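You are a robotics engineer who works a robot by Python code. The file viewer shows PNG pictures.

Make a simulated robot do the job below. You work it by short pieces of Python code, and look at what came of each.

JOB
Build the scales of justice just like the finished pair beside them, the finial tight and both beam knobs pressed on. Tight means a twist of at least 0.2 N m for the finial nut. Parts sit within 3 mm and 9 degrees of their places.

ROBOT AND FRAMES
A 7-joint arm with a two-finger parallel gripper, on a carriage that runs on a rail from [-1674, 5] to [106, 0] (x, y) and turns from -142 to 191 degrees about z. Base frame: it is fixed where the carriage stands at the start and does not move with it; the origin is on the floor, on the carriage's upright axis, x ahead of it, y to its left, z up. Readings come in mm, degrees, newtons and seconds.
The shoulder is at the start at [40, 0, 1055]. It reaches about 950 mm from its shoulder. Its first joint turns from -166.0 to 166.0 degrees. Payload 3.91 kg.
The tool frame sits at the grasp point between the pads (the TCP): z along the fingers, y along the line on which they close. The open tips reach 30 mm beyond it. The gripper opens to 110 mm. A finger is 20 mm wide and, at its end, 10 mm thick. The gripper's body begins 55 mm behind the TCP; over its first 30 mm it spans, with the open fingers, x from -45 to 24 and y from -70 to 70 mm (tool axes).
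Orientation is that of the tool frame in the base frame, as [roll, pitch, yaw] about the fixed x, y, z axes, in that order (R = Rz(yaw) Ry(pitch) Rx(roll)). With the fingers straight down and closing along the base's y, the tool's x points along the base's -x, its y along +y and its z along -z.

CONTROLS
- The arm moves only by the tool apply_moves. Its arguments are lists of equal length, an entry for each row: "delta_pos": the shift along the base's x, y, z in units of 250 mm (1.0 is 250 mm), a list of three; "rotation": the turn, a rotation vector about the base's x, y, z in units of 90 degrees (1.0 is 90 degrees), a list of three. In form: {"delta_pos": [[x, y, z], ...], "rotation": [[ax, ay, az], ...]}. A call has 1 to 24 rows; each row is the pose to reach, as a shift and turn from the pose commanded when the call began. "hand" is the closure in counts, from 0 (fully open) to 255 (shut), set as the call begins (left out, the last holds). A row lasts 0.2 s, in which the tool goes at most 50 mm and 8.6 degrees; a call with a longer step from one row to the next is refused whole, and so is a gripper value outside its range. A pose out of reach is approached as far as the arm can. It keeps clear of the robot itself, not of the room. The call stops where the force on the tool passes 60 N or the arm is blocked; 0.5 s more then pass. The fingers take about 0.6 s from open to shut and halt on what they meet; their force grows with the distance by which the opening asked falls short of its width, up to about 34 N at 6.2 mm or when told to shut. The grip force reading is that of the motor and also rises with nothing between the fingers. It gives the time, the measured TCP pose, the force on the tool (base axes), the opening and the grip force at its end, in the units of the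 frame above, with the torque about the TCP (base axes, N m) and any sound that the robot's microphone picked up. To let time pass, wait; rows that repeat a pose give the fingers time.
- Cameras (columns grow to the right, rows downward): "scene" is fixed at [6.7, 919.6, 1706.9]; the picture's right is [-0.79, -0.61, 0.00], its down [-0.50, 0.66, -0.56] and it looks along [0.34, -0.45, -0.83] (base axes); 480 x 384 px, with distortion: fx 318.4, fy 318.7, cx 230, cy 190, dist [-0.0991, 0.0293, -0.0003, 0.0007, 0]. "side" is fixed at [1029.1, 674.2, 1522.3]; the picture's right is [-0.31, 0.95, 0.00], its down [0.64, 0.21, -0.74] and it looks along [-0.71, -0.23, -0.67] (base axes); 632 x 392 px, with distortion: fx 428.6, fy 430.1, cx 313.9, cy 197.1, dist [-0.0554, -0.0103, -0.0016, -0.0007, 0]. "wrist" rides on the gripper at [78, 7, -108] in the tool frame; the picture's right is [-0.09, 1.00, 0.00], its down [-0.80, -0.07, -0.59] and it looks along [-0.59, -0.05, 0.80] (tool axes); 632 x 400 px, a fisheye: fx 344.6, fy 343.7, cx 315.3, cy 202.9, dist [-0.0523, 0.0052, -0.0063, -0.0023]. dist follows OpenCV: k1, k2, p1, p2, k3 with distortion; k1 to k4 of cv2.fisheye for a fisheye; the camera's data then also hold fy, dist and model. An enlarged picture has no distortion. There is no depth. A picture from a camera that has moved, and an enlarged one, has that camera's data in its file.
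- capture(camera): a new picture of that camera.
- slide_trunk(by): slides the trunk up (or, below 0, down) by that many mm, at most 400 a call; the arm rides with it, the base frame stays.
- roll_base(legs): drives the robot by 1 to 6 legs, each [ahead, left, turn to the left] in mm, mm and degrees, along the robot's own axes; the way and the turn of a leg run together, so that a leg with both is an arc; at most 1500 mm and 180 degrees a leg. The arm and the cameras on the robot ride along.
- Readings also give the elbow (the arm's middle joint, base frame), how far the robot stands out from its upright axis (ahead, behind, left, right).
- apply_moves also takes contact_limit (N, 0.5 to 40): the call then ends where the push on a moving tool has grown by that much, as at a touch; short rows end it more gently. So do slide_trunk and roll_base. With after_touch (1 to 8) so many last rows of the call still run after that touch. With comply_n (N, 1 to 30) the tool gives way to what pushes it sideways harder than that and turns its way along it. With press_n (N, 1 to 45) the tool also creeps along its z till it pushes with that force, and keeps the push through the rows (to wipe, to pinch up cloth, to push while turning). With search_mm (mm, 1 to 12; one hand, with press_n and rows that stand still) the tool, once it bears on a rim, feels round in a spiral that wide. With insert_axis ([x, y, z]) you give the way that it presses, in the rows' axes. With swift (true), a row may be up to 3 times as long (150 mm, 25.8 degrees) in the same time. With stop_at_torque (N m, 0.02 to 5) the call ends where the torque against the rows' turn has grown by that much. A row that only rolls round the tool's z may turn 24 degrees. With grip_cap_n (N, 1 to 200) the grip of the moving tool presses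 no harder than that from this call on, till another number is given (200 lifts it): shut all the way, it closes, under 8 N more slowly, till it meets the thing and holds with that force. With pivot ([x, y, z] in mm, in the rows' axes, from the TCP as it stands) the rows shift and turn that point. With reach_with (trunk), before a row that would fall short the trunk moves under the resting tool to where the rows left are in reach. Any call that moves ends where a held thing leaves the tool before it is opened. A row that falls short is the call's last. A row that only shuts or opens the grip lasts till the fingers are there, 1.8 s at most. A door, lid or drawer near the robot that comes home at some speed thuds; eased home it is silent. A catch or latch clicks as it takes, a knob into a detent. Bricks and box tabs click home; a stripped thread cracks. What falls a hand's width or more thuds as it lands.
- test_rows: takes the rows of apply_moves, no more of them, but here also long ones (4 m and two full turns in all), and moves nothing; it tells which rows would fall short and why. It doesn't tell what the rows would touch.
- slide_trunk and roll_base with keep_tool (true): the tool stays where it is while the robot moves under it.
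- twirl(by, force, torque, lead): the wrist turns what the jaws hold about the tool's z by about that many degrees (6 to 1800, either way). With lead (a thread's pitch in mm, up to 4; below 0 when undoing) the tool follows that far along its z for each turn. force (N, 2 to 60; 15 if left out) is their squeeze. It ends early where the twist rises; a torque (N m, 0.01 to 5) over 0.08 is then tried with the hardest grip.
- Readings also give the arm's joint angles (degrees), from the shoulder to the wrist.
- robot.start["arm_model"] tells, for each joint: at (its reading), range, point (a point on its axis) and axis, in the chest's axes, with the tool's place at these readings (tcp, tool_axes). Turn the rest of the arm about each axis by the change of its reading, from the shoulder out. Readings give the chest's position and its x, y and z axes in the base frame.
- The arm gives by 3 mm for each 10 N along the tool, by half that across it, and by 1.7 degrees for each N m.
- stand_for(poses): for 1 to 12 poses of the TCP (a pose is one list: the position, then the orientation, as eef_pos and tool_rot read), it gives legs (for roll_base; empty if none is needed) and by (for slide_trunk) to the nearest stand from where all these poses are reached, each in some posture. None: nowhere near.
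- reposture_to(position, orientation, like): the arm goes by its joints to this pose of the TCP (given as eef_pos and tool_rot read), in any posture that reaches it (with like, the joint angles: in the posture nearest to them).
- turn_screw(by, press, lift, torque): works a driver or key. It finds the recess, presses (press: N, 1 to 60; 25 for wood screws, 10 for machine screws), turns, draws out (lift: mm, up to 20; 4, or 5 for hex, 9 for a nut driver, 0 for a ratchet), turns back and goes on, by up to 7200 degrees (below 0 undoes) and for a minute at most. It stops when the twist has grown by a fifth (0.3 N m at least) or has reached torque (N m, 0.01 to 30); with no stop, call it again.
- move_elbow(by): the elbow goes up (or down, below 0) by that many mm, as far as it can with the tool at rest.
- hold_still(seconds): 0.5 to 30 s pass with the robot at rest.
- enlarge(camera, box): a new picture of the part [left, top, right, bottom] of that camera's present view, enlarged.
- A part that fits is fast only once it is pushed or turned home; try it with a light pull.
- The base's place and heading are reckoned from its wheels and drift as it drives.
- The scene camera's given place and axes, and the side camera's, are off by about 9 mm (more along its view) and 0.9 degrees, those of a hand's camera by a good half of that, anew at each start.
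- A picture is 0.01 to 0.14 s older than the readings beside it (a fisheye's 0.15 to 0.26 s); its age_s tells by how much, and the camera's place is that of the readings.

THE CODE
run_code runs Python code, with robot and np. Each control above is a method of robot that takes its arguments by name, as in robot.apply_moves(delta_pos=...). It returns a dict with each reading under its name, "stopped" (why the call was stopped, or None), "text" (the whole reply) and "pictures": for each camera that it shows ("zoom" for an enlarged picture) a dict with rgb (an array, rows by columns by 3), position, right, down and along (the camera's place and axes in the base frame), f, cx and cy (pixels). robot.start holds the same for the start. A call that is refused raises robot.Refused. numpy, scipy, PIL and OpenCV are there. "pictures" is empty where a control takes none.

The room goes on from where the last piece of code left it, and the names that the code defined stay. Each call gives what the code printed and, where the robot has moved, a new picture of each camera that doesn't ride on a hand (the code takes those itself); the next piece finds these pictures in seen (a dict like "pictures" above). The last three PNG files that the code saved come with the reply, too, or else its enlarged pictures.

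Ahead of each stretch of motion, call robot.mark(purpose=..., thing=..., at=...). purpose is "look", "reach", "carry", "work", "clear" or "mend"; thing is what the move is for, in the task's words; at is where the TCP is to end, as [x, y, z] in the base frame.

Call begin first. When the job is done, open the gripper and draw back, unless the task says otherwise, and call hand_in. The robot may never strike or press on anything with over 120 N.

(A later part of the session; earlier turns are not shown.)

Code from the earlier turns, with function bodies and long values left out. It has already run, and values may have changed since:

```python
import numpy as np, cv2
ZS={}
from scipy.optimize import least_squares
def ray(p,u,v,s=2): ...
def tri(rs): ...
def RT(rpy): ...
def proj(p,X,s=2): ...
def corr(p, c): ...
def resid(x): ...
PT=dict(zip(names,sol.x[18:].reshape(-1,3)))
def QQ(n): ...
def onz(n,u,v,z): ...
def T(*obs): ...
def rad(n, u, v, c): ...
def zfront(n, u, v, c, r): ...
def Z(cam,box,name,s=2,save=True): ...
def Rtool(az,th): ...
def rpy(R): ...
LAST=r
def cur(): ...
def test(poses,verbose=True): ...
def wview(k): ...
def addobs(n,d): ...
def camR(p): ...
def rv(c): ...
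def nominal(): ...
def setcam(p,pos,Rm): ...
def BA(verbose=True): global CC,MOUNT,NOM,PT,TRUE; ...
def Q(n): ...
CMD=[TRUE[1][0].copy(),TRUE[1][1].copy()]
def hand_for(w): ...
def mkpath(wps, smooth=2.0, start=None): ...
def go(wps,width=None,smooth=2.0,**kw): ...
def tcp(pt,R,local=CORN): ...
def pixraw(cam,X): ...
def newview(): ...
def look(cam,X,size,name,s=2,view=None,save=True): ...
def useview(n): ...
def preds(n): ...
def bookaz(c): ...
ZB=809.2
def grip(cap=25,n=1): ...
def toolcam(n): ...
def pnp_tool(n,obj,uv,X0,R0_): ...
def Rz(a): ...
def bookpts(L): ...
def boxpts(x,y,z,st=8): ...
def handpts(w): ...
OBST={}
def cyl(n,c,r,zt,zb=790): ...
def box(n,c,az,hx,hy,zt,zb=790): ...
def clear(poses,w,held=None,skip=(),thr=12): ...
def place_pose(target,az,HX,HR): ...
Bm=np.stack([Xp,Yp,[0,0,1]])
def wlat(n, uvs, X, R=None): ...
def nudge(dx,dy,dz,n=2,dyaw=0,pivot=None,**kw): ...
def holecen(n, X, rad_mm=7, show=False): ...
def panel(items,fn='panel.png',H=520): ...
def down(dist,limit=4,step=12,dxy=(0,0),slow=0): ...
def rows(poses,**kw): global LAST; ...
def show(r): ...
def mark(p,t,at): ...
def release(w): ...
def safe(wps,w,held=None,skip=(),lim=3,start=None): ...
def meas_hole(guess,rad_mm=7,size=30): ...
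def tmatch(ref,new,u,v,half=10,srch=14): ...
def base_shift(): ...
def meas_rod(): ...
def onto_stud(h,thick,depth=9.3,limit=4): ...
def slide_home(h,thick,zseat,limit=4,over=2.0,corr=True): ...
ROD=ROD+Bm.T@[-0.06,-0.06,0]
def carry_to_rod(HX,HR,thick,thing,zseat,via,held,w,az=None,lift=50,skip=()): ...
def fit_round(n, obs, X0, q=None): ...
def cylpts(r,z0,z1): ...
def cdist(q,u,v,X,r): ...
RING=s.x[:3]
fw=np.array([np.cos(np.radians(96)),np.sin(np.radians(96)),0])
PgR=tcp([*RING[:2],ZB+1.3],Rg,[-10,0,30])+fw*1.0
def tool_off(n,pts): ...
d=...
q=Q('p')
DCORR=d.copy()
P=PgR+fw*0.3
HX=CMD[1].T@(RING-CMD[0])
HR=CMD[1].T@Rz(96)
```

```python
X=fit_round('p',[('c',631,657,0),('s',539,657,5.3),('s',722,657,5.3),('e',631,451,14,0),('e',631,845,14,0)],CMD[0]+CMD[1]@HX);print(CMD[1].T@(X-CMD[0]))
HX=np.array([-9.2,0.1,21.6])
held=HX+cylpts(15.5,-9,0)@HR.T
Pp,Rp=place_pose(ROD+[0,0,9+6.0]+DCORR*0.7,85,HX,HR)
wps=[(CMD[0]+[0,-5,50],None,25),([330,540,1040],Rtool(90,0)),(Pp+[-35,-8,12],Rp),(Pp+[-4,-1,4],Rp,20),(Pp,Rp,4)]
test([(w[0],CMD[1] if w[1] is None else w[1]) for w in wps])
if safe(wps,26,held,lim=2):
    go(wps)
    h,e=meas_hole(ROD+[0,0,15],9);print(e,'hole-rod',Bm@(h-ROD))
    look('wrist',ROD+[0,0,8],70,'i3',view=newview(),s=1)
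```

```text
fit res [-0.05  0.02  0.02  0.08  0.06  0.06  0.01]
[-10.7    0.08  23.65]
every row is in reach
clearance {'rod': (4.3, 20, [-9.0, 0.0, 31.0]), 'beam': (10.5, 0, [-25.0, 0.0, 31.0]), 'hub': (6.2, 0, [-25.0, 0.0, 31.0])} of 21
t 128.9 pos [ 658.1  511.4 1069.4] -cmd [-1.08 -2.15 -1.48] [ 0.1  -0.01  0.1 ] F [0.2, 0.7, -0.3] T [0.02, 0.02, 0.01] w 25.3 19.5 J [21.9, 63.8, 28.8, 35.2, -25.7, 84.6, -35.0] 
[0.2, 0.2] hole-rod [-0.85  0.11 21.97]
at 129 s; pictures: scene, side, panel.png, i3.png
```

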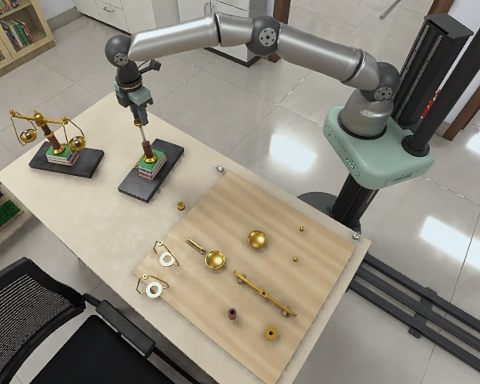

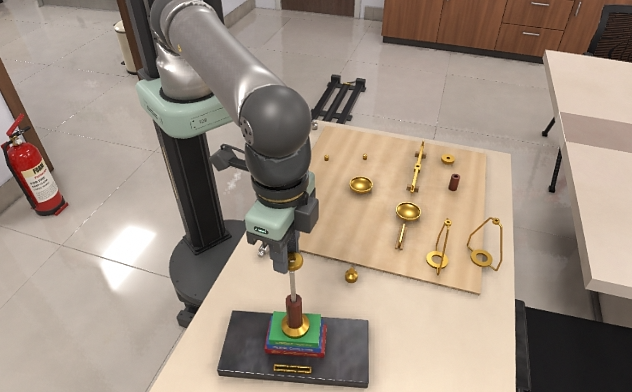

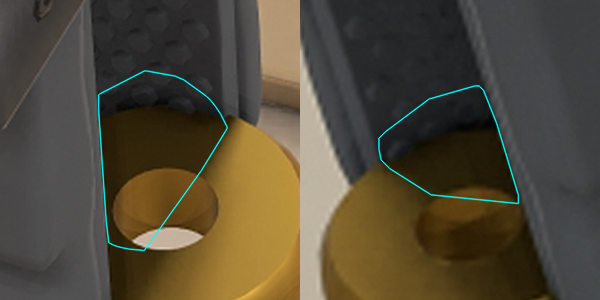

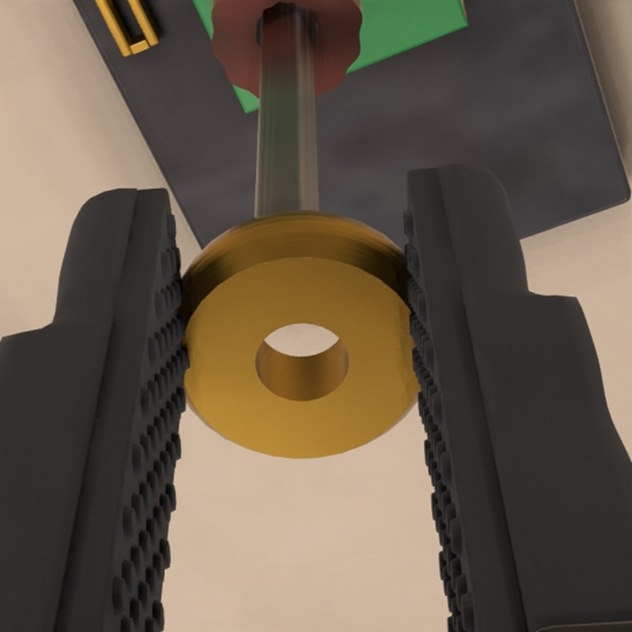

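```python
from scipy.ndimage import map_coordinates
from scipy.optimize import minimize
def curvefit2d(n,X,curve,srch_mm=4.5):
    q=Q(n);im=np.log(ZS[n]['rgb'].astype(np.float32)+12);sc=q['f']/((X-q['position'])@q['along'])
    im=cv2.GaussianBlur(im,(0,0),max(0.7,0.09*sc));gx=cv2.Sobel(im,cv2.CV_32F,1,0);gy=cv2.Sobel(im,cv2.CV_32F,0,1)
    P=proj(q,X+curve,1);c=proj(q,X,1)[0];t=np.roll(P,-1,0)-np.roll(P,1,0);nn=np.c_[t[:,1],-t[:,0]];nn/=np.linalg.norm(nn,axis=1)[:,None]
    def score(d):
        p=(P+d)[:,::-1].T;g=sum(map_coordinates(gx[...,k],p,order=1,mode='nearest')*nn[:,0]+map_coordinates(gy[...,k],p,order=1,mode='nearest')*nn[:,1] for k in range(2))
        return np.sqrt(np.abs(g)+1e-4).mean()
    st=max(1.0,0.2*sc);g=np.arange(-srch_mm*sc,srch_mm*sc+st,st)
    best=max(((score(np.array([a,b])),a,b) for a in g for b in g))
    s=minimize(lambda d:-score(d),best[1:],method='Nelder-Mead',options=dict(xatol=.02,fatol=1e-6,initial_simplex=np.array(best[1:])+np.array([[0,0],[st/2,0],[0,st/2]])))
    u,v=c+s.x;return (u+.5)*2-.5,(v+.5)*2-.5,P+s.x
def circ(r,n=72,z=0): a=np.linspace(0,2*np.pi,n,endpoint=False);return np.c_[r*np.cos(a),r*np.sin(a),np.full(n,z)]
def meas_curve(guess,curve,size=30,srch=4.5,newpic=True,sz=(50,80)):
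    if newpic: look('side',guess,sz[0],'hs',save=False);look('scene',guess,sz[1],'hc',save=False)
    a=curvefit2d('hs',np.array(guess,float),curve,srch);b=curvefit2d('hc',np.array(guess,float),curve,srch)
    h,e=T(('hs',*a[:2]),('hc',*b[:2]));panel([('hs',h,size,[a[2]]),('hc',h,size,[b[2]])],H=340);return h,e
h,e=meas_curve(ROD+[0,1.5,13],circ(5.3));print(e,'hole-rod',Bm@(h-ROD))
```

```text
[0.1, 0.1] hole-rod [-1.11  1.17 12.85]
at 129 s; pictures: panel.png
```

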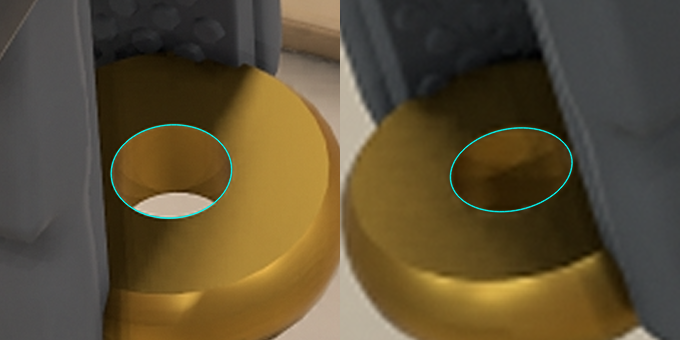

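```python
r=onto_stud(h,9,depth=8.5,limit=3)
h,e=meas_curve(ROD+[0,0,0.5],circ(5.3),srch=1.6);print(e,'hole-rod',Bm@(h-ROD))
if not r['stopped'] and np.abs(Bm@(h-ROD))[:2].max()<1.3 and max(e)<0.4:
    r,left=slide_home(h,9,951.5,limit=3,over=0)
    if left>5: h,e=meas_curve(h-[0,0,3],circ(5.3),srch=2);print(e,'hole-rod',Bm@(h-ROD))
    look('wrist',CMD[0]+CMD[1]@HX,80,'i3',view=newview(),s=1);look('side',CMD[0]+[0,0,0],130,'i1',s=1)
```

```text
t 130.0 pos [ 660.4  510.3 1056.8] -cmd [-0.11 -2.35 -1.73] [ 0.1  -0.01  0.1 ] F [0.6, 0.4, -0.5] T [-0.02, 0.02, -0.02] w 25.3 19.1 J [22.4, 64.0, 28.6, 36.9, -25.7, 82.9, -34.8] 
[0.2, 0.2] hole-rod [-0.44 -0.7   0.17]
t 131.5 pos [ 659.1  513.1 1055.6] -cmd [-1.69 -0.34 -1.73] [ 0.1  -0.01  0.1 ] F [-0.9, -0.2, 0.3] T [-0.03, 0.01, 0.0] w 25.3 19.2 J [22.1, 64.4, 28.5, 36.4, -25.6, 82.9, -34.9] STOP stopped in row 5: the force on the tool changed by as much as was asked; the commanded pose now lies on the row's line, as far along as the tool got
height over seat 73.81
[0.0, 0.0] hole-rod [ 0.29  0.68 -2.07]
at 132 s; pictures: scene, side, panel.png, i3.png, i1.png
```

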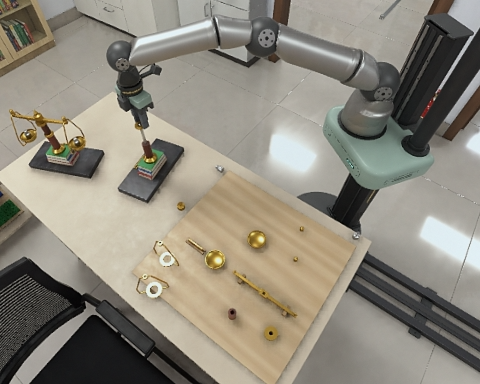

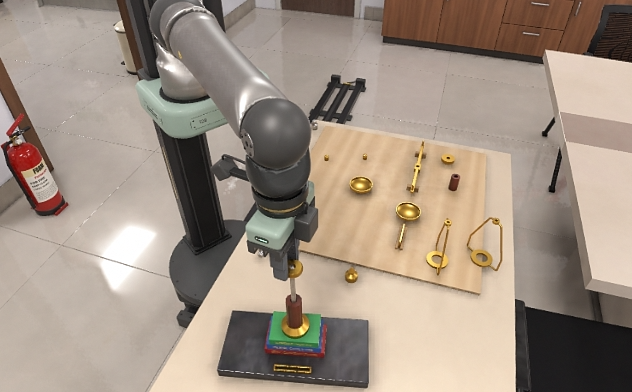

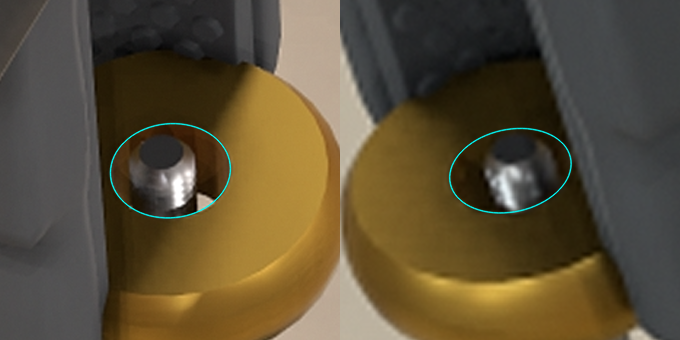

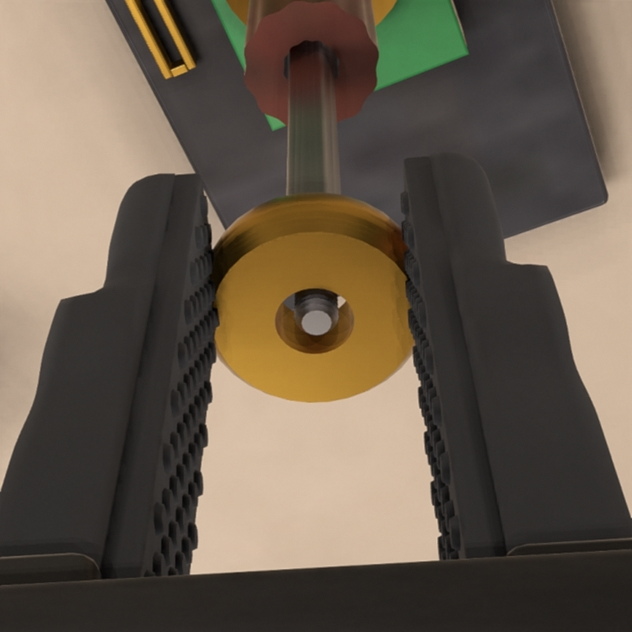

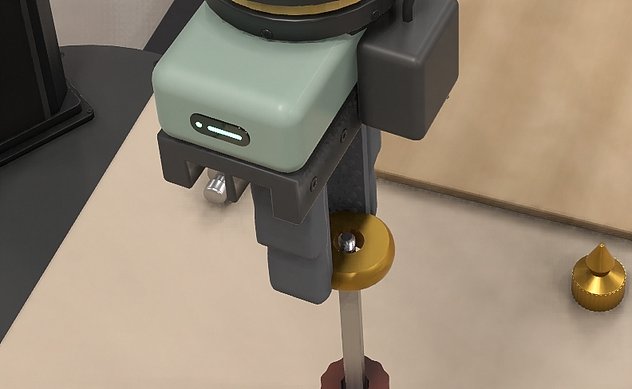

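```python
def damp(h,g=0.7): d=h-ROD;return ROD+[d[0]*g,d[1]*g,d[2]]
r,left=slide_home(damp(h),9,951.5,limit=3,over=0)
if left>5: h,e=meas_curve(h-[0,0,0.3],circ(5.3),srch=2);print(e,'hole-rod',Bm@(h-ROD))
look('wrist',CMD[0]+CMD[1]@HX,80,'i3',view=newview(),s=1);look('side',CMD[0]+[0,0,0],130,'i1',s=1);
```

```text
t 132.8 pos [ 659.3  512.8 1055.2] -cmd [-1.44 -0.36 -1.74] [ 0.1  -0.01  0.1 ] F [0.3, 1.3, -0.7] T [0.01, 0.03, -0.01] w 25.3 19.0 J [22.2, 64.4, 28.4, 36.5, -25.6, 82.8, -34.9] STOP stopped in row 4: the force on the tool changed by as much as was asked; the commanded pose now lies on the row's line, as far along as the tool got
height over seat 72.39
[0.1, 0.1] hole-rod [ 0.27  0.19 -2.55]
at 133 s; pictures: scene, side, panel.png, i3.png, i1.png
```

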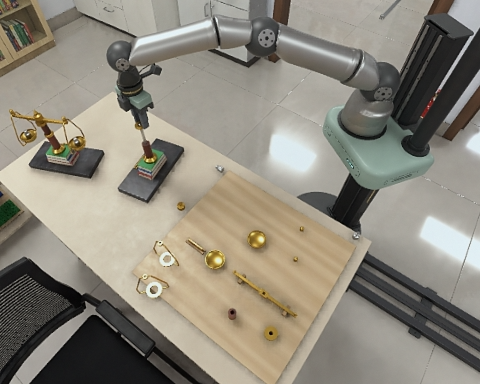

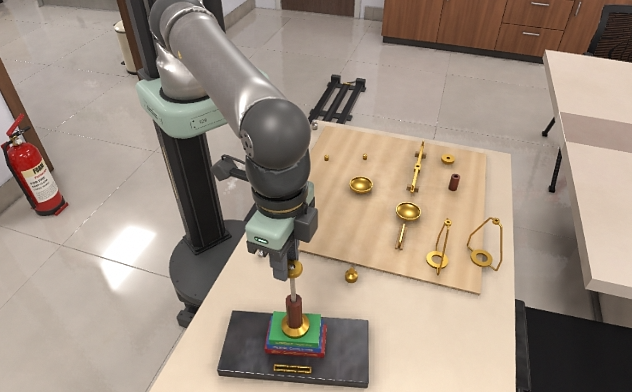

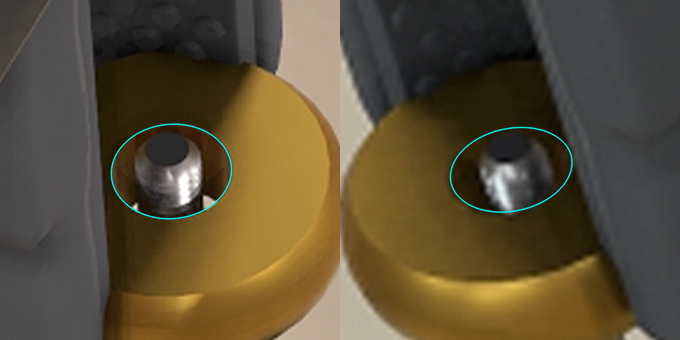

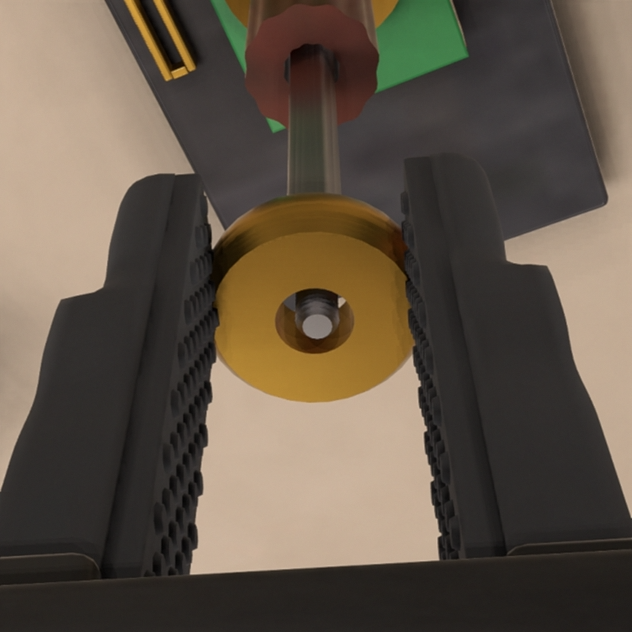

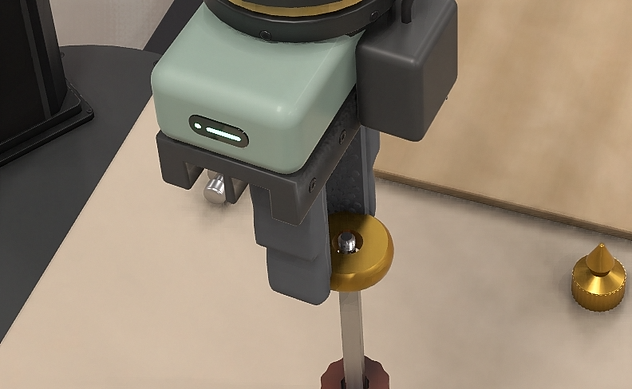

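```python
r,left=slide_home(damp(h,1.35),9,951.5,limit=3.5,over=0)
if left>5: h,e=meas_curve(h-[0,0,0.3],circ(5.3),srch=2);print(e,'hole-rod',Bm@(h-ROD))
look('side',CMD[0]+[0,0,0],130,'i1',s=1);
```

```text
t 137.1 pos [658.5 511.3 982.5] -cmd [-1.94 -1.53 -2.15] [ 0.1  -0.01  0.1 ] F [-0.5, 0.5, -0.9] T [-0.03, 0.01, 0.02] w 25.3 19.0 J [23.1, 67.1, 27.1, 42.8, -25.8, 74.1, -33.5] 
height over seat 0.0
at 137 s; pictures: scene, side, i1.png
```

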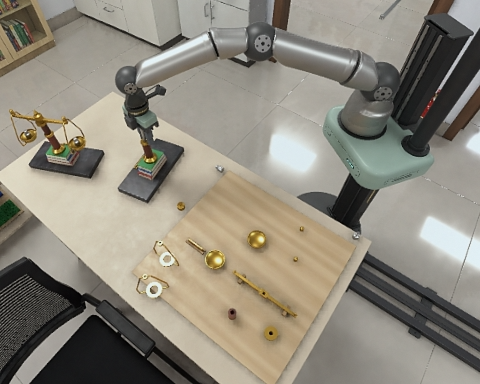

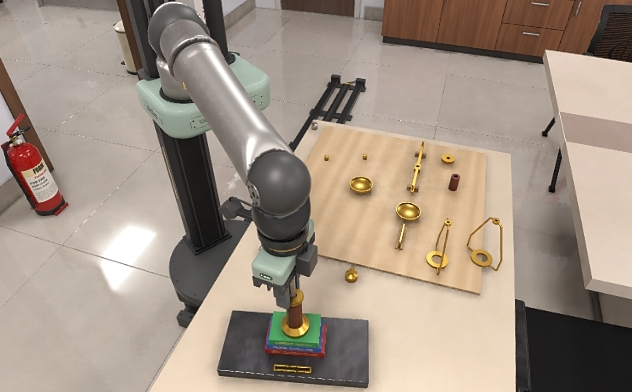

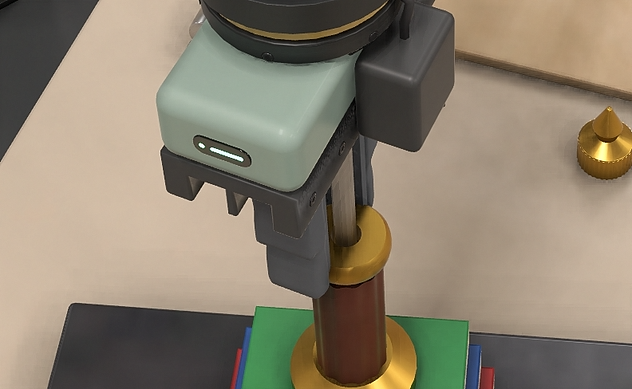

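```python
cyl('stack3',ROD,16,957)
Rg=Rtool(92,45);Pg=tcp([*PT['upcol'][:2],822],Rg);fw=np.array([np.cos(np.radians(92)),np.sin(np.radians(92)),0])
back=CMD[0]+[-2,-22,40]
wps=[(CMD[0]+[0,-3,12],None,15),(back+[0,-15,20],None,30),(back+[-110,-10,20],Rtool(87,10)),([220,640,950],Rg),(Pg-fw*22+[0,0,32],Rg,35),(Pg-fw*3+[0,0,4],Rg,18),(Pg,Rg,4)]
test([(w[0],CMD[1] if w[1] is None else w[1]) for w in wps])
if safe(wps,42,skip=('base','books','stack','stack2','stack3')):
    mark('clear','brass ring',back);release(42)
    mark('reach','short smooth column',Pg);go(wps)
    look('wrist',PT['upcol']-[0,0,18],80,'p',view=newview(),s=1);print(proj(Q('p'),[PT['upcol']],1));meas_rod();look('side',ROD+[0,0,-90],130,'i1',s=1)
```

```text
every row is in reach
clearance {'rod': (7.5, 0, [-8.0, 4.0, -55.0]), 'upcol': (10.0, 22, [-5.0, -21.0, 15.0])} of 23
t 137.6 pos [658.5 511.3 982.5] -cmd [-1.94 -1.53 -2.15] [ 0.1  -0.01  0.1 ] F [-0.5, -0.4, 0.2] T [-0.01, 0.0, -0.03] w 41.4 0.2 J [23.0, 67.1, 27.1, 42.8, -25.8, 74.1, -33.5] 
   >> ['mean force: [-0.13, 0.02, -0.13]']
t 142.5 pos [129.7 742.3 846.8] -cmd [-1.07 -1.42 -3.48] [0.1 0.  0.1] F [-0.3, 0.9, 0.0] T [0.0, 0.0, -0.02] w 41.4 0.1 J [-29.8, 61.5, 5.3, 88.6, 1.7, -15.1, -7.7] 
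[[324.68 462.78]]
rod [ 658.34  521.75 1035.34] [0.1, 0.1] 0.99 1.0 moved [-0. -0. -0.]
at 143 s; pictures: scene, side, p.png, i1.png
```

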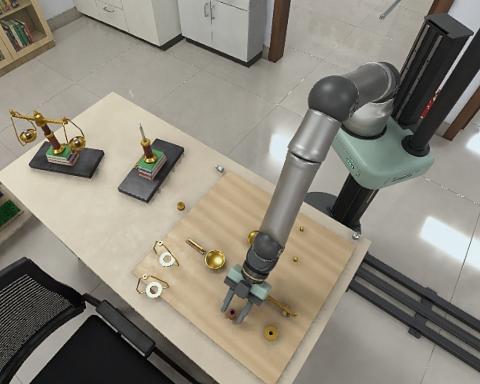

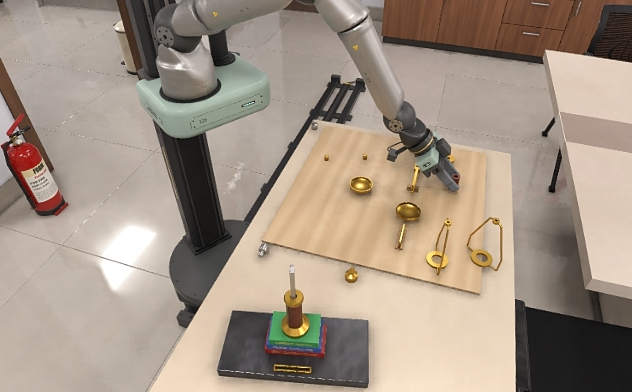

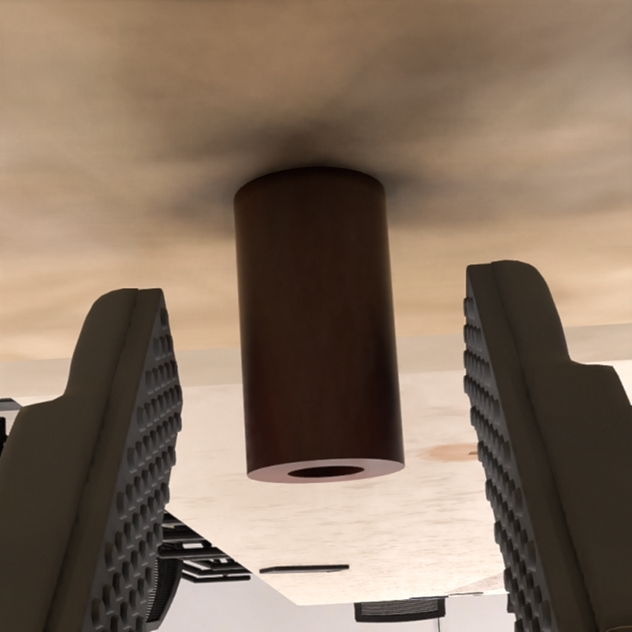

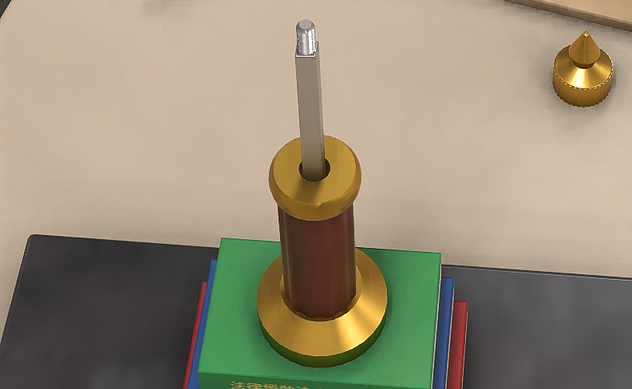

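```python
OBST.pop('upcol')
grip(25)
look('wrist',PT['upcol']-[0,0,18],80,'p',view=newview(),s=1);print(proj(Q('p'),[PT['upcol']],1))
CMD[0]=CMD[0]+[0,0,-1.8]
OFF=Bm@np.r_[DCORR[:2],0]+[0,0.7,0];print(OFF)
if 17<LAST['width']<23:
    HX=CMD[1].T@(PT['upcol']-CMD[0]);HX[1]=0;HR=CMD[1].T@Rz(92)
    held=HX+cylpts(11,-39.5,0)@HR.T
    if carry_to_rod(HX,HR,39.5,'short smooth column',956.7,lambda P,R:[([300,610,1020],Rtool(95,45)),([520,530,1085],R)],held,22,skip=()):
        h,e=meas_hole(ROD+[0,0,43],8);print(e,'hole-rod',Bm@(h-ROD))
        look('wrist',ROD+[0,0,15],80,'i3',view=newview(),s=1)
```

```text
t 144.1 pos [129.7 742.3 846.9] -cmd [-1.07 -1.42 -3.38] [0.1 0.  0.1] F [-0.4, 0.6, -0.2] T [-0.02, 0.01, 0.0] w 20.9 20.5 J [-29.9, 61.5, 5.3, 88.6, 1.7, -15.1, -7.7] 
   >> ['mean force: [0.09, 0.06, -0.06]']
[[324.68 462.78]]
[2.53 1.67 0.  ]
clearance {'rod': (4.3, 20, [18.0, 0.0, 38.0])} of 21
t 148.6 pos [ 663.2  508.7 1078.6] -cmd [-0.31 -1.36 -1.14] [-0.13  0.12  0.15] F [0.2, 0.2, -0.1] T [-0.01, 0.0, -0.01] w 20.9 19.9 J [55.8, 72.1, 75.1, 64.8, -32.0, 53.8, -54.7] 
[0.2, 0.2] hole-rod [ 0.36  2.93 43.31]
at 149 s; pictures: scene, side, p.png, panel.png, i3.png
```

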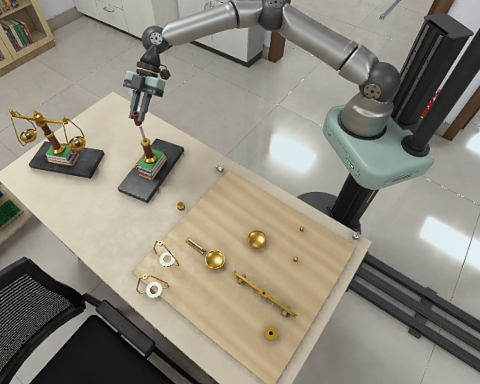

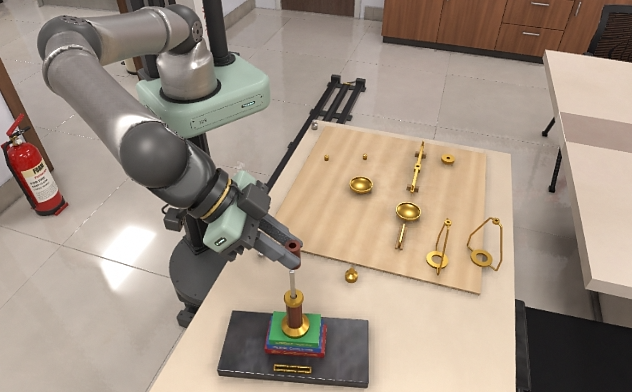

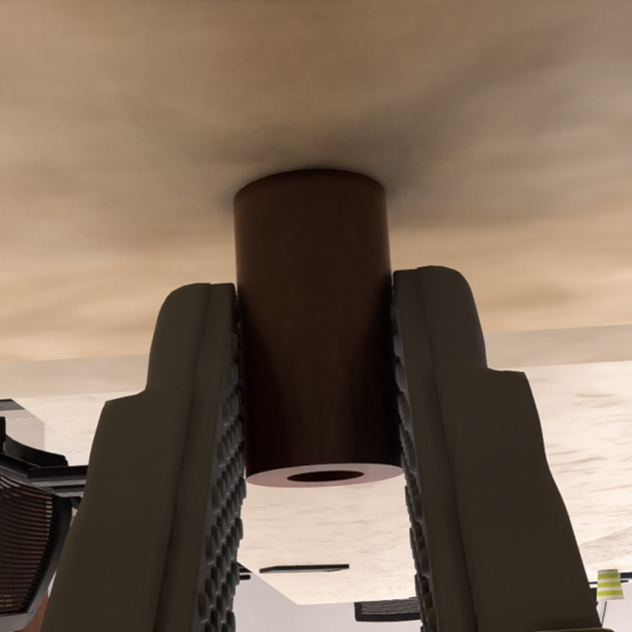

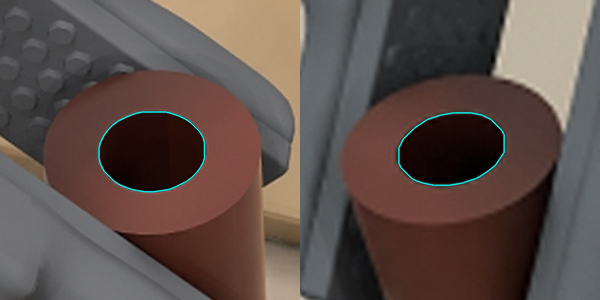

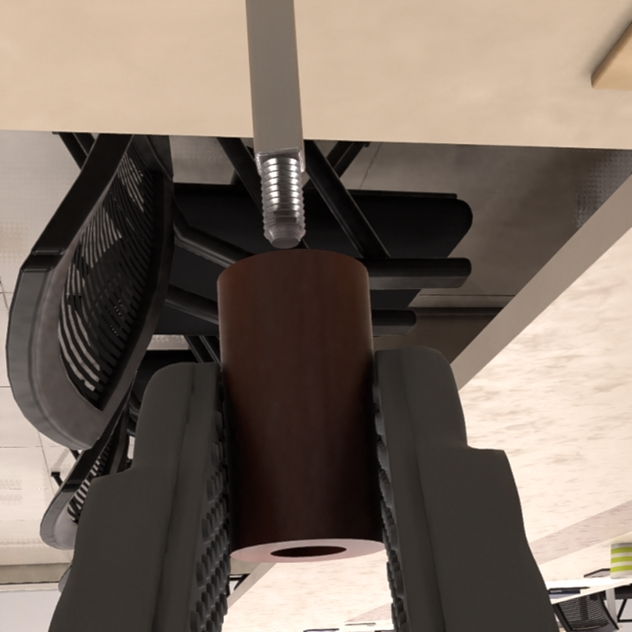

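```python
def thread_on(h,thick,zseat,meas,limit=4,depth=9.8,tries=3):
    r=onto_stud(h,thick,depth=depth,limit=limit)
    h,e=meas(ROD+[0,0,thick-depth]);print(e,'hole-rod',Bm@(h-ROD))
    if r['stopped'] or max(e)>0.5: return None,h
    for i in range(tries):
        if np.abs(Bm@(h-ROD))[:2].max()>1.5: return None,h
        r,left=slide_home(damp(h,0.75 if i==0 else 1.05),thick,zseat,limit=limit)
        if left<3: return left,h
        if abs(zseat+left-1023.5)>3: return None,h
        h,e=meas(np.r_[h[:2],1023.6+thick]);print(e,'hole-rod',Bm@(h-ROD))
        if max(e)>0.5: return None,h
    return None,h
left,h=thread_on(h,39.5,956.7,lambda g:meas_hole(g,8))
look('side',ROD+[0,0,-60],110,'i1',s=1);
```

```text
t 149.8 pos [ 664.1  504.5 1065.8] -cmd [ 0.3  -2.63 -0.33] [-0.14  0.19  0.22] F [0.3, -0.5, -0.4] T [-0.01, 0.0, -0.04] w 20.9 20.6 J [56.4, 72.9, 74.6, 66.0, -32.1, 52.6, -55.3] 
[0.1, 0.1] hole-rod [-0.28 -0.54 29.57]
t 151.3 pos [ 663.8  505.8 1062.5] -cmd [-0.12 -1.77 -0.33] [-0.14  0.19  0.22] F [-0.7, 0.2, 0.0] T [0.0, 0.0, 0.02] w 20.9 20.3 J [56.4, 73.0, 74.4, 66.1, -32.1, 52.3, -55.4] STOP stopped in row 5: the force on the tool changed by as much as was asked; the commanded pose now lies on the row's line, as far along as the tool got
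height over seat 65.41
[0.1, 0.1] hole-rod [-0.62  0.09 27.85]
t 155.7 pos [663.  507.1 997.7] -cmd [-1.58 -0.53 -0.33] [-0.13  0.12  0.15] F [0.0, -0.3, 1.2] T [0.02, -0.05, -0.01] w 20.9 20.3 J [56.2, 77.7, 71.5, 67.3, -33.1, 47.6, -58.3] STOP stopped in row 12: the force on the tool changed by as much as was asked; the commanded pose now lies on the row's line, as far along as the tool got
height over seat 2.2
at 156 s; pictures: scene, side, panel.png, i1.png
```

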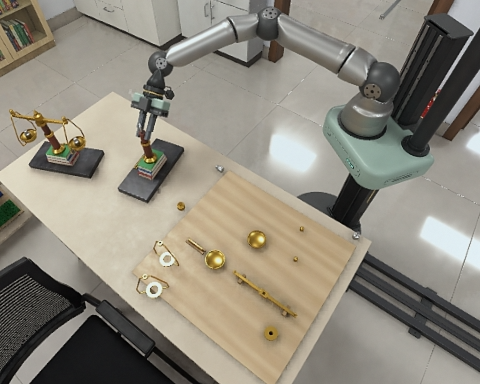

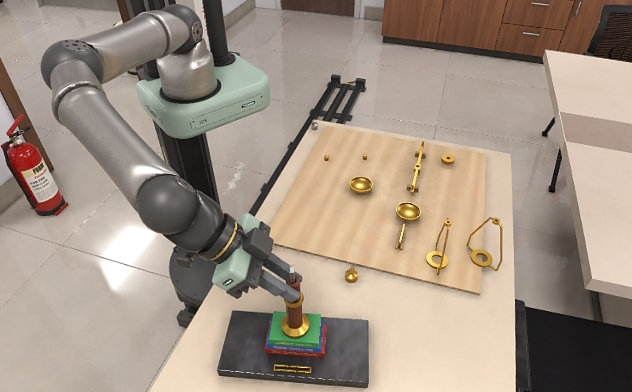

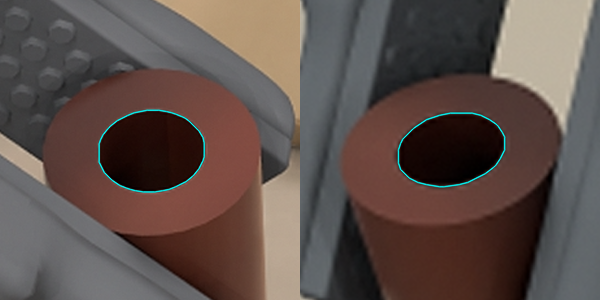

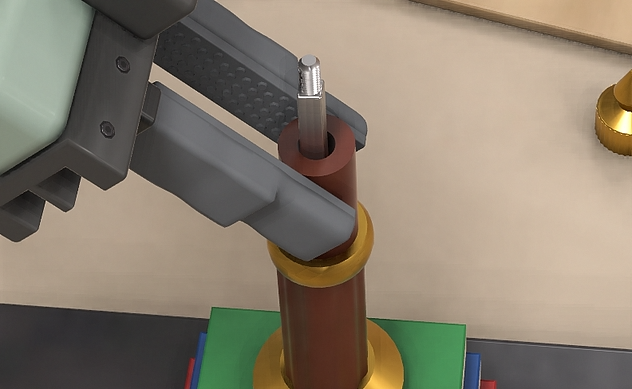

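```python
cyl('stack4',ROD,11,999)
Rg=Rtool(97,45);Pg=tcp([*PT['cap'][:2],ZB+3.0],Rg)
back=CMD[0]-CMD[1][:,2]*45
wps=[(back,None,25),(back+[-110,-5,0],Rtool(101,45)),([130,670,940],Rg),(Pg+[3,-8,36],Rg,35),(Pg+[0,-1,5],Rg,18),(Pg,Rg,4)]
test([(w[0],CMD[1] if w[1] is None else w[1]) for w in wps])
if safe(wps,52,skip=('base','books','stack','stack2','stack3','stack4')):
    mark('clear','short smooth column',back);release(40)
    mark('reach','brass capital',Pg);go(wps,width=54)
    look('wrist',PT['cap']-[0,0,6],80,'p',view=newview(),s=1);print(proj(Q('p'),[PT['cap']],1));meas_rod()
    h,e=meas_curve(np.r_[ROD[:2],998],circ(10.7),srch=3);print('column top',h,e)
```

```text
every row is in reach
clearance {'rod': (10.4, 3, [-10.0, -36.0, 30.0]), 'cap': (7.9, 21, [10.0, 26.0, 30.0])} of 24
t 156.2 pos [662.9 507.1 997.7] -cmd [-1.68 -0.53 -0.33] [-0.13  0.12  0.15] F [0.2, -0.8, 0.0] T [-0.03, 0.0, -0.03] w 40.0 0.1 J [56.2, 77.7, 71.5, 67.3, -33.1, 47.6, -58.3] 
   >> ['mean force: [-0.05, -0.09, 0.14]']
t 161.3 pos [ 21.  720.  839.2] -cmd [-1.44 -1.41 -1.28] [-0.02  0.14  0.04] F [-0.5, 0.5, -0.5] T [0.02, -0.04, 0.0] w 53.7 0.0 J [-38.1, 61.2, 7.4, 91.5, 15.3, -18.3, -18.8] 
[[317.57 378.56]]
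rod [ 658.34  521.75 1035.34] [0.1, 0.1] 0.99 1.0 moved [-0. -0.  0.]
column top [657.86 521.95 998.04] [0.1, 0.1]
at 161 s; pictures: scene, side, p.png, panel.png
```

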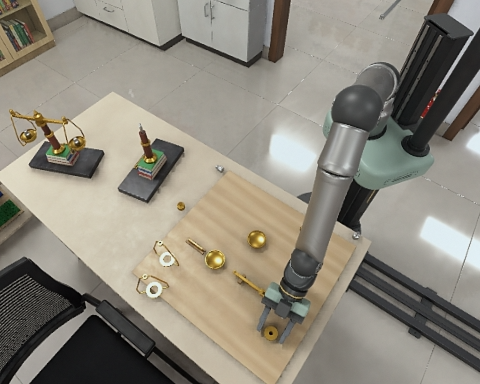

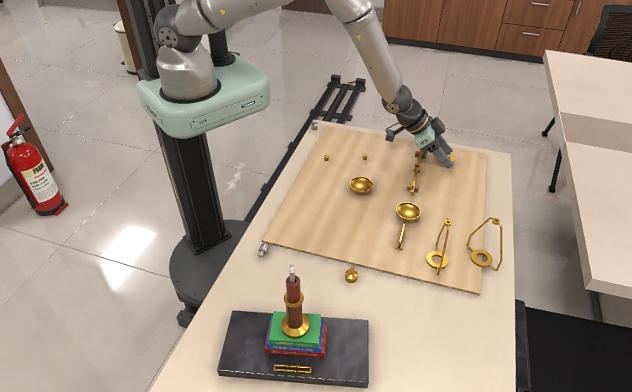

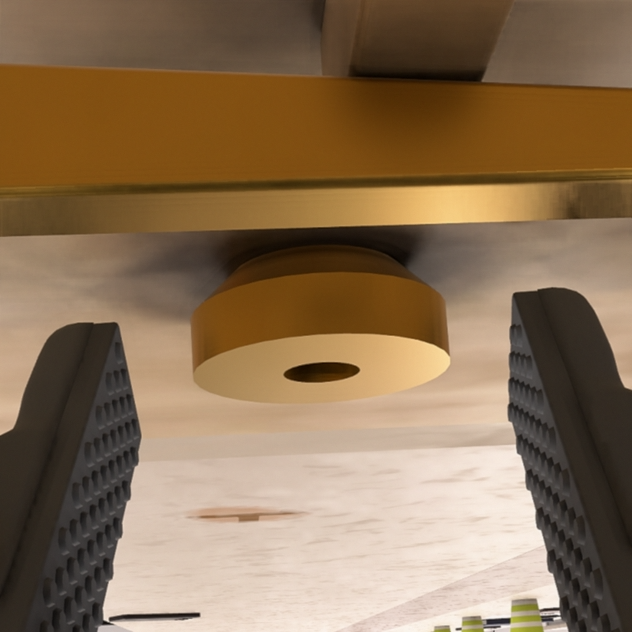

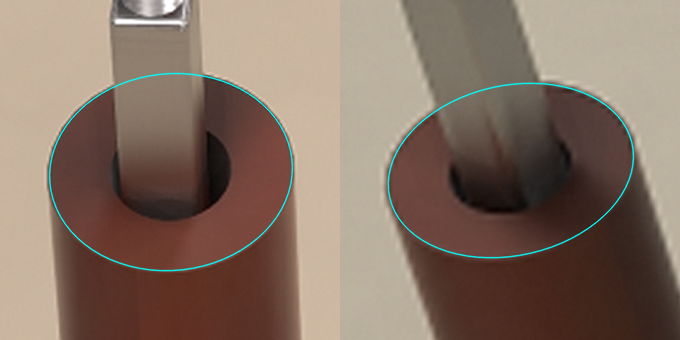

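```python
OBST.pop('cap')
grip(25)
OFF=np.array([2.2,0,0])
if 30<LAST['width']<37:
    HX=CMD[1].T@(PT['cap']-CMD[0]);HX[1]=0;HR=CMD[1].T@Rz(97)
    held=HX+cylpts(18,-13.6,0)@HR.T
    if carry_to_rod(HX,HR,13.6,'brass capital',998,lambda P,R:[([230,620,1000],Rtool(99,45)),([520,525,1080],R)],held,34,skip=()):
        h,e=meas_curve(ROD+[0,0,18],circ(5.3));print(e,'hole-rod',Bm@(h-ROD))
        look('wrist',ROD+[0,0,8],80,'i3',view=newview(),s=1)
```

```text
t 162.3 pos [ 21.  720.  839.2] -cmd [-1.44 -1.41 -1.28] [-0.02  0.14  0.04] F [0.3, 0.1, -1.0] T [-0.02, 0.01, 0.0] w 35.7 22.8 J [-38.2, 61.2, 7.4, 91.5, 15.3, -18.3, -18.8] 
   >> ['mean force: [-0.05, -0.04, -0.3]']
clearance {'rod': (4.3, 22, [12.0, 0.0, 32.0])} of 23
t 167.4 pos [ 661.3  507.1 1070.1] -cmd [-2.25 -1.27 -1.55] [-0.13  0.12 -0.15] F [-0.4, -0.3, -1.6] T [-0.02, -0.01, 0.02] w 35.3 22.8 J [55.5, 70.2, 70.7, 65.8, -26.8, 51.6, -57.5] 
[0.2, 0.2] hole-rod [-0.71  1.11 17.1 ]
at 167 s; pictures: scene, side, panel.png, i3.png
```

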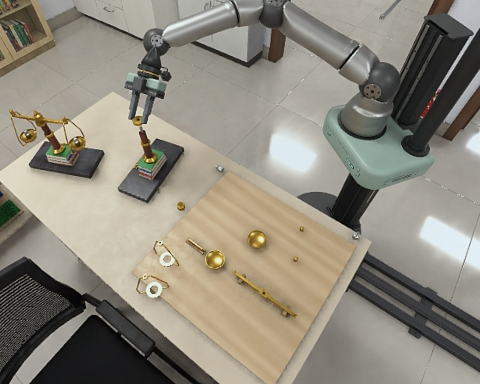

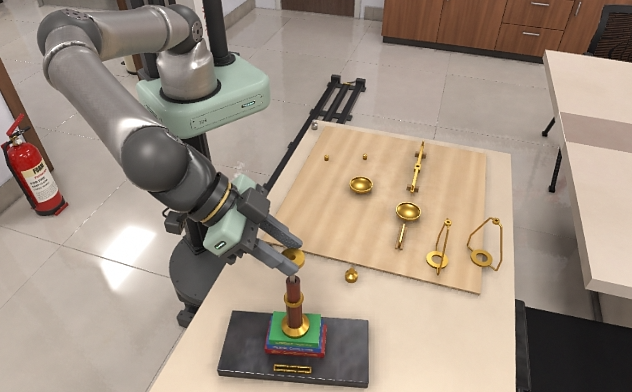

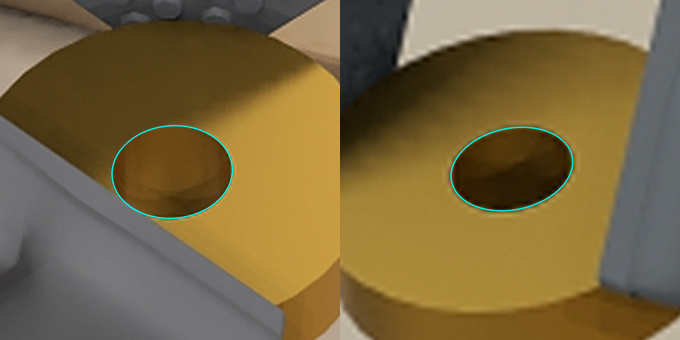

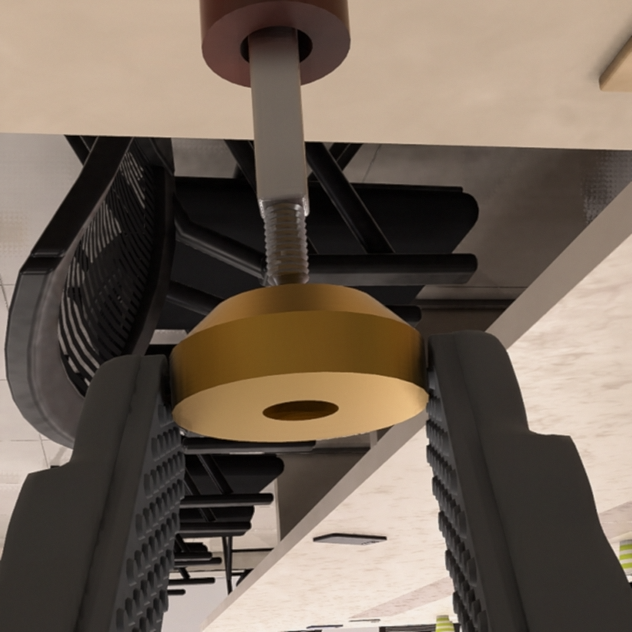

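```python
left,h=thread_on(damp(h,0.85),13.6,998.0,lambda g:meas_curve(g,circ(5.3),srch=2))
look('side',ROD+[0,0,-40],90,'i1',s=1);
```

```text
t 168.6 pos [ 664.   506.6 1058.7] -cmd [-0.35 -0.98  0.35] [-0.13  0.12 -0.05] F [-0.1, 0.1, -0.5] T [0.0, -0.02, -0.02] w 35.3 22.6 J [55.6, 71.1, 70.3, 66.2, -27.0, 50.7, -58.1] 
[0.1, 0.1] hole-rod [0.05 0.03 4.9 ]
t 171.6 pos [ 663.3  506.4 1032.1] -cmd [-1.01 -1.15  0.35] [-0.13  0.12 -0.15] F [-0.9, -0.4, 1.0] T [0.0, -0.03, 0.0] w 35.3 22.3 J [55.6, 73.1, 69.1, 67.0, -27.3, 48.5, -59.4] STOP stopped in row 9: the force on the tool changed by as much as was asked; the commanded pose now lies on the row's line, as far along as the tool got
height over seat 2.04
at 172 s; pictures: scene, side, panel.png, i1.png
```

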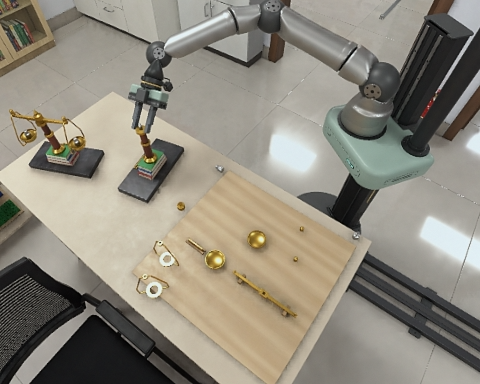

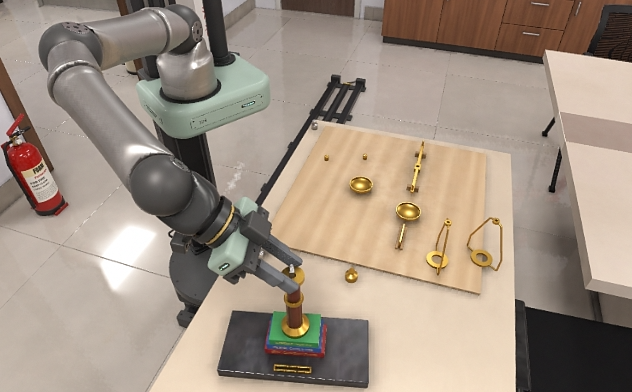

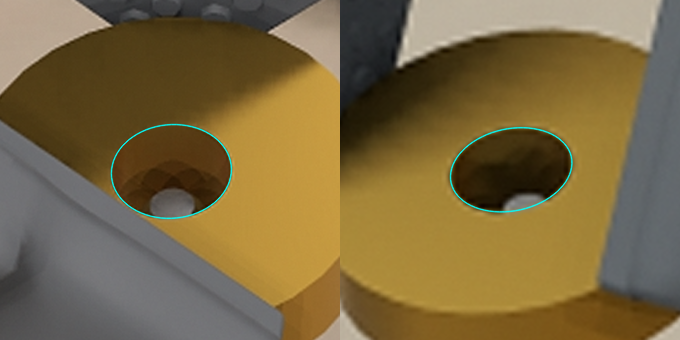

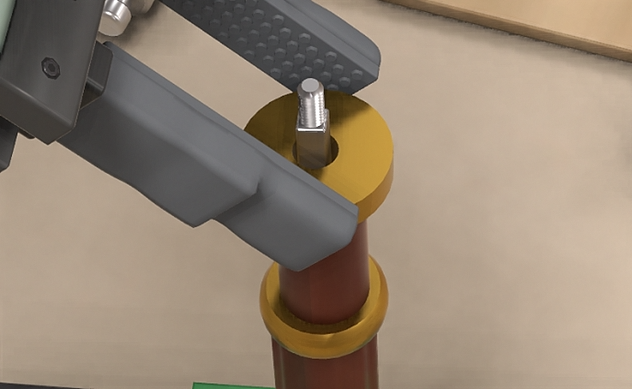

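```python
cyl('stack5',ROD,18,1012)
azb=180+np.degrees(np.arctan2(*(PT['pin1']-PT['pin2'])[1::-1]));print(azb)
Rg=Rtool(azb,45);fw=np.array([np.cos(np.radians(azb)),np.sin(np.radians(azb)),0]);Pg=tcp(np.r_[PT['beam_hole'][:2],820.8]-fw*7,Rg)
back=CMD[0]-CMD[1][:,2]*45
wps=[(back,None,25),(back+[-110,0,0],Rtool(112,45)),([200,630,980],Rtool(170,45)),(Pg+[12,0,45],Rg,35),(Pg+[1,0,6],Rg,18),(Pg,Rg,4)]
test([(w[0],CMD[1] if w[1] is None else w[1]) for w in wps])
if safe(wps,34,skip=('base','books','stack','stack2','stack3','stack4','stack5')):
    mark('clear','brass capital',back);release(50)
    mark('reach','beam',Pg);go(wps,width=34)
    look('wrist',PT['beam_hole']-[0,0,0],80,'p',view=newview(),s=2);print(proj(Q('p'),[PT['beam_hole'],PT['pin2']],2));meas_rod()
    h,e=meas_curve(np.r_[ROD[:2],1011.6],circ(17.8),size=46,srch=3);print('capital top',h,e)
```

```text
179.74994342906015
every row is in reach
clearance {'rod': (9.3, 0, [-10.0, 17.0, 15.0]), 'hub': (8.8, 20, [10.0, -17.0, 25.0])} of 23
t 172.2 pos [ 663.3  506.3 1032. ] -cmd [-1.01 -1.25  0.25] [-0.13  0.12 -0.15] F [0.3, -1.2, 0.2] T [0.02, 0.03, 0.02] w 50.5 0.1 J [55.6, 73.1, 69.1, 67.0, -27.4, 48.5, -59.4] 
   >> ['mean force: [0.02, -0.22, 0.05]']
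t 177.1 pos [114.3 660.1 846.1] -cmd [-0.67 -0.4  -2.98] [-0.07  0.    0.22] F [0.2, 0.1, 0.1] T [-0.01, 0.03, -0.01] w 33.4 0.1 J [9.2, 92.0, 69.9, 68.0, -35.6, 59.8, -87.6] 
[[ 629.42  657.83]
 [ 684.4  1007.53]]
rod [ 658.34  521.74 1035.34] [0.1, 0.1] 0.92 0.99 moved [-0.   -0.01  0.  ]
capital top [ 658.12  521.82 1011.89] [0.1, 0.1]
at 177 s; pictures: scene, side, p.png, panel.png
```

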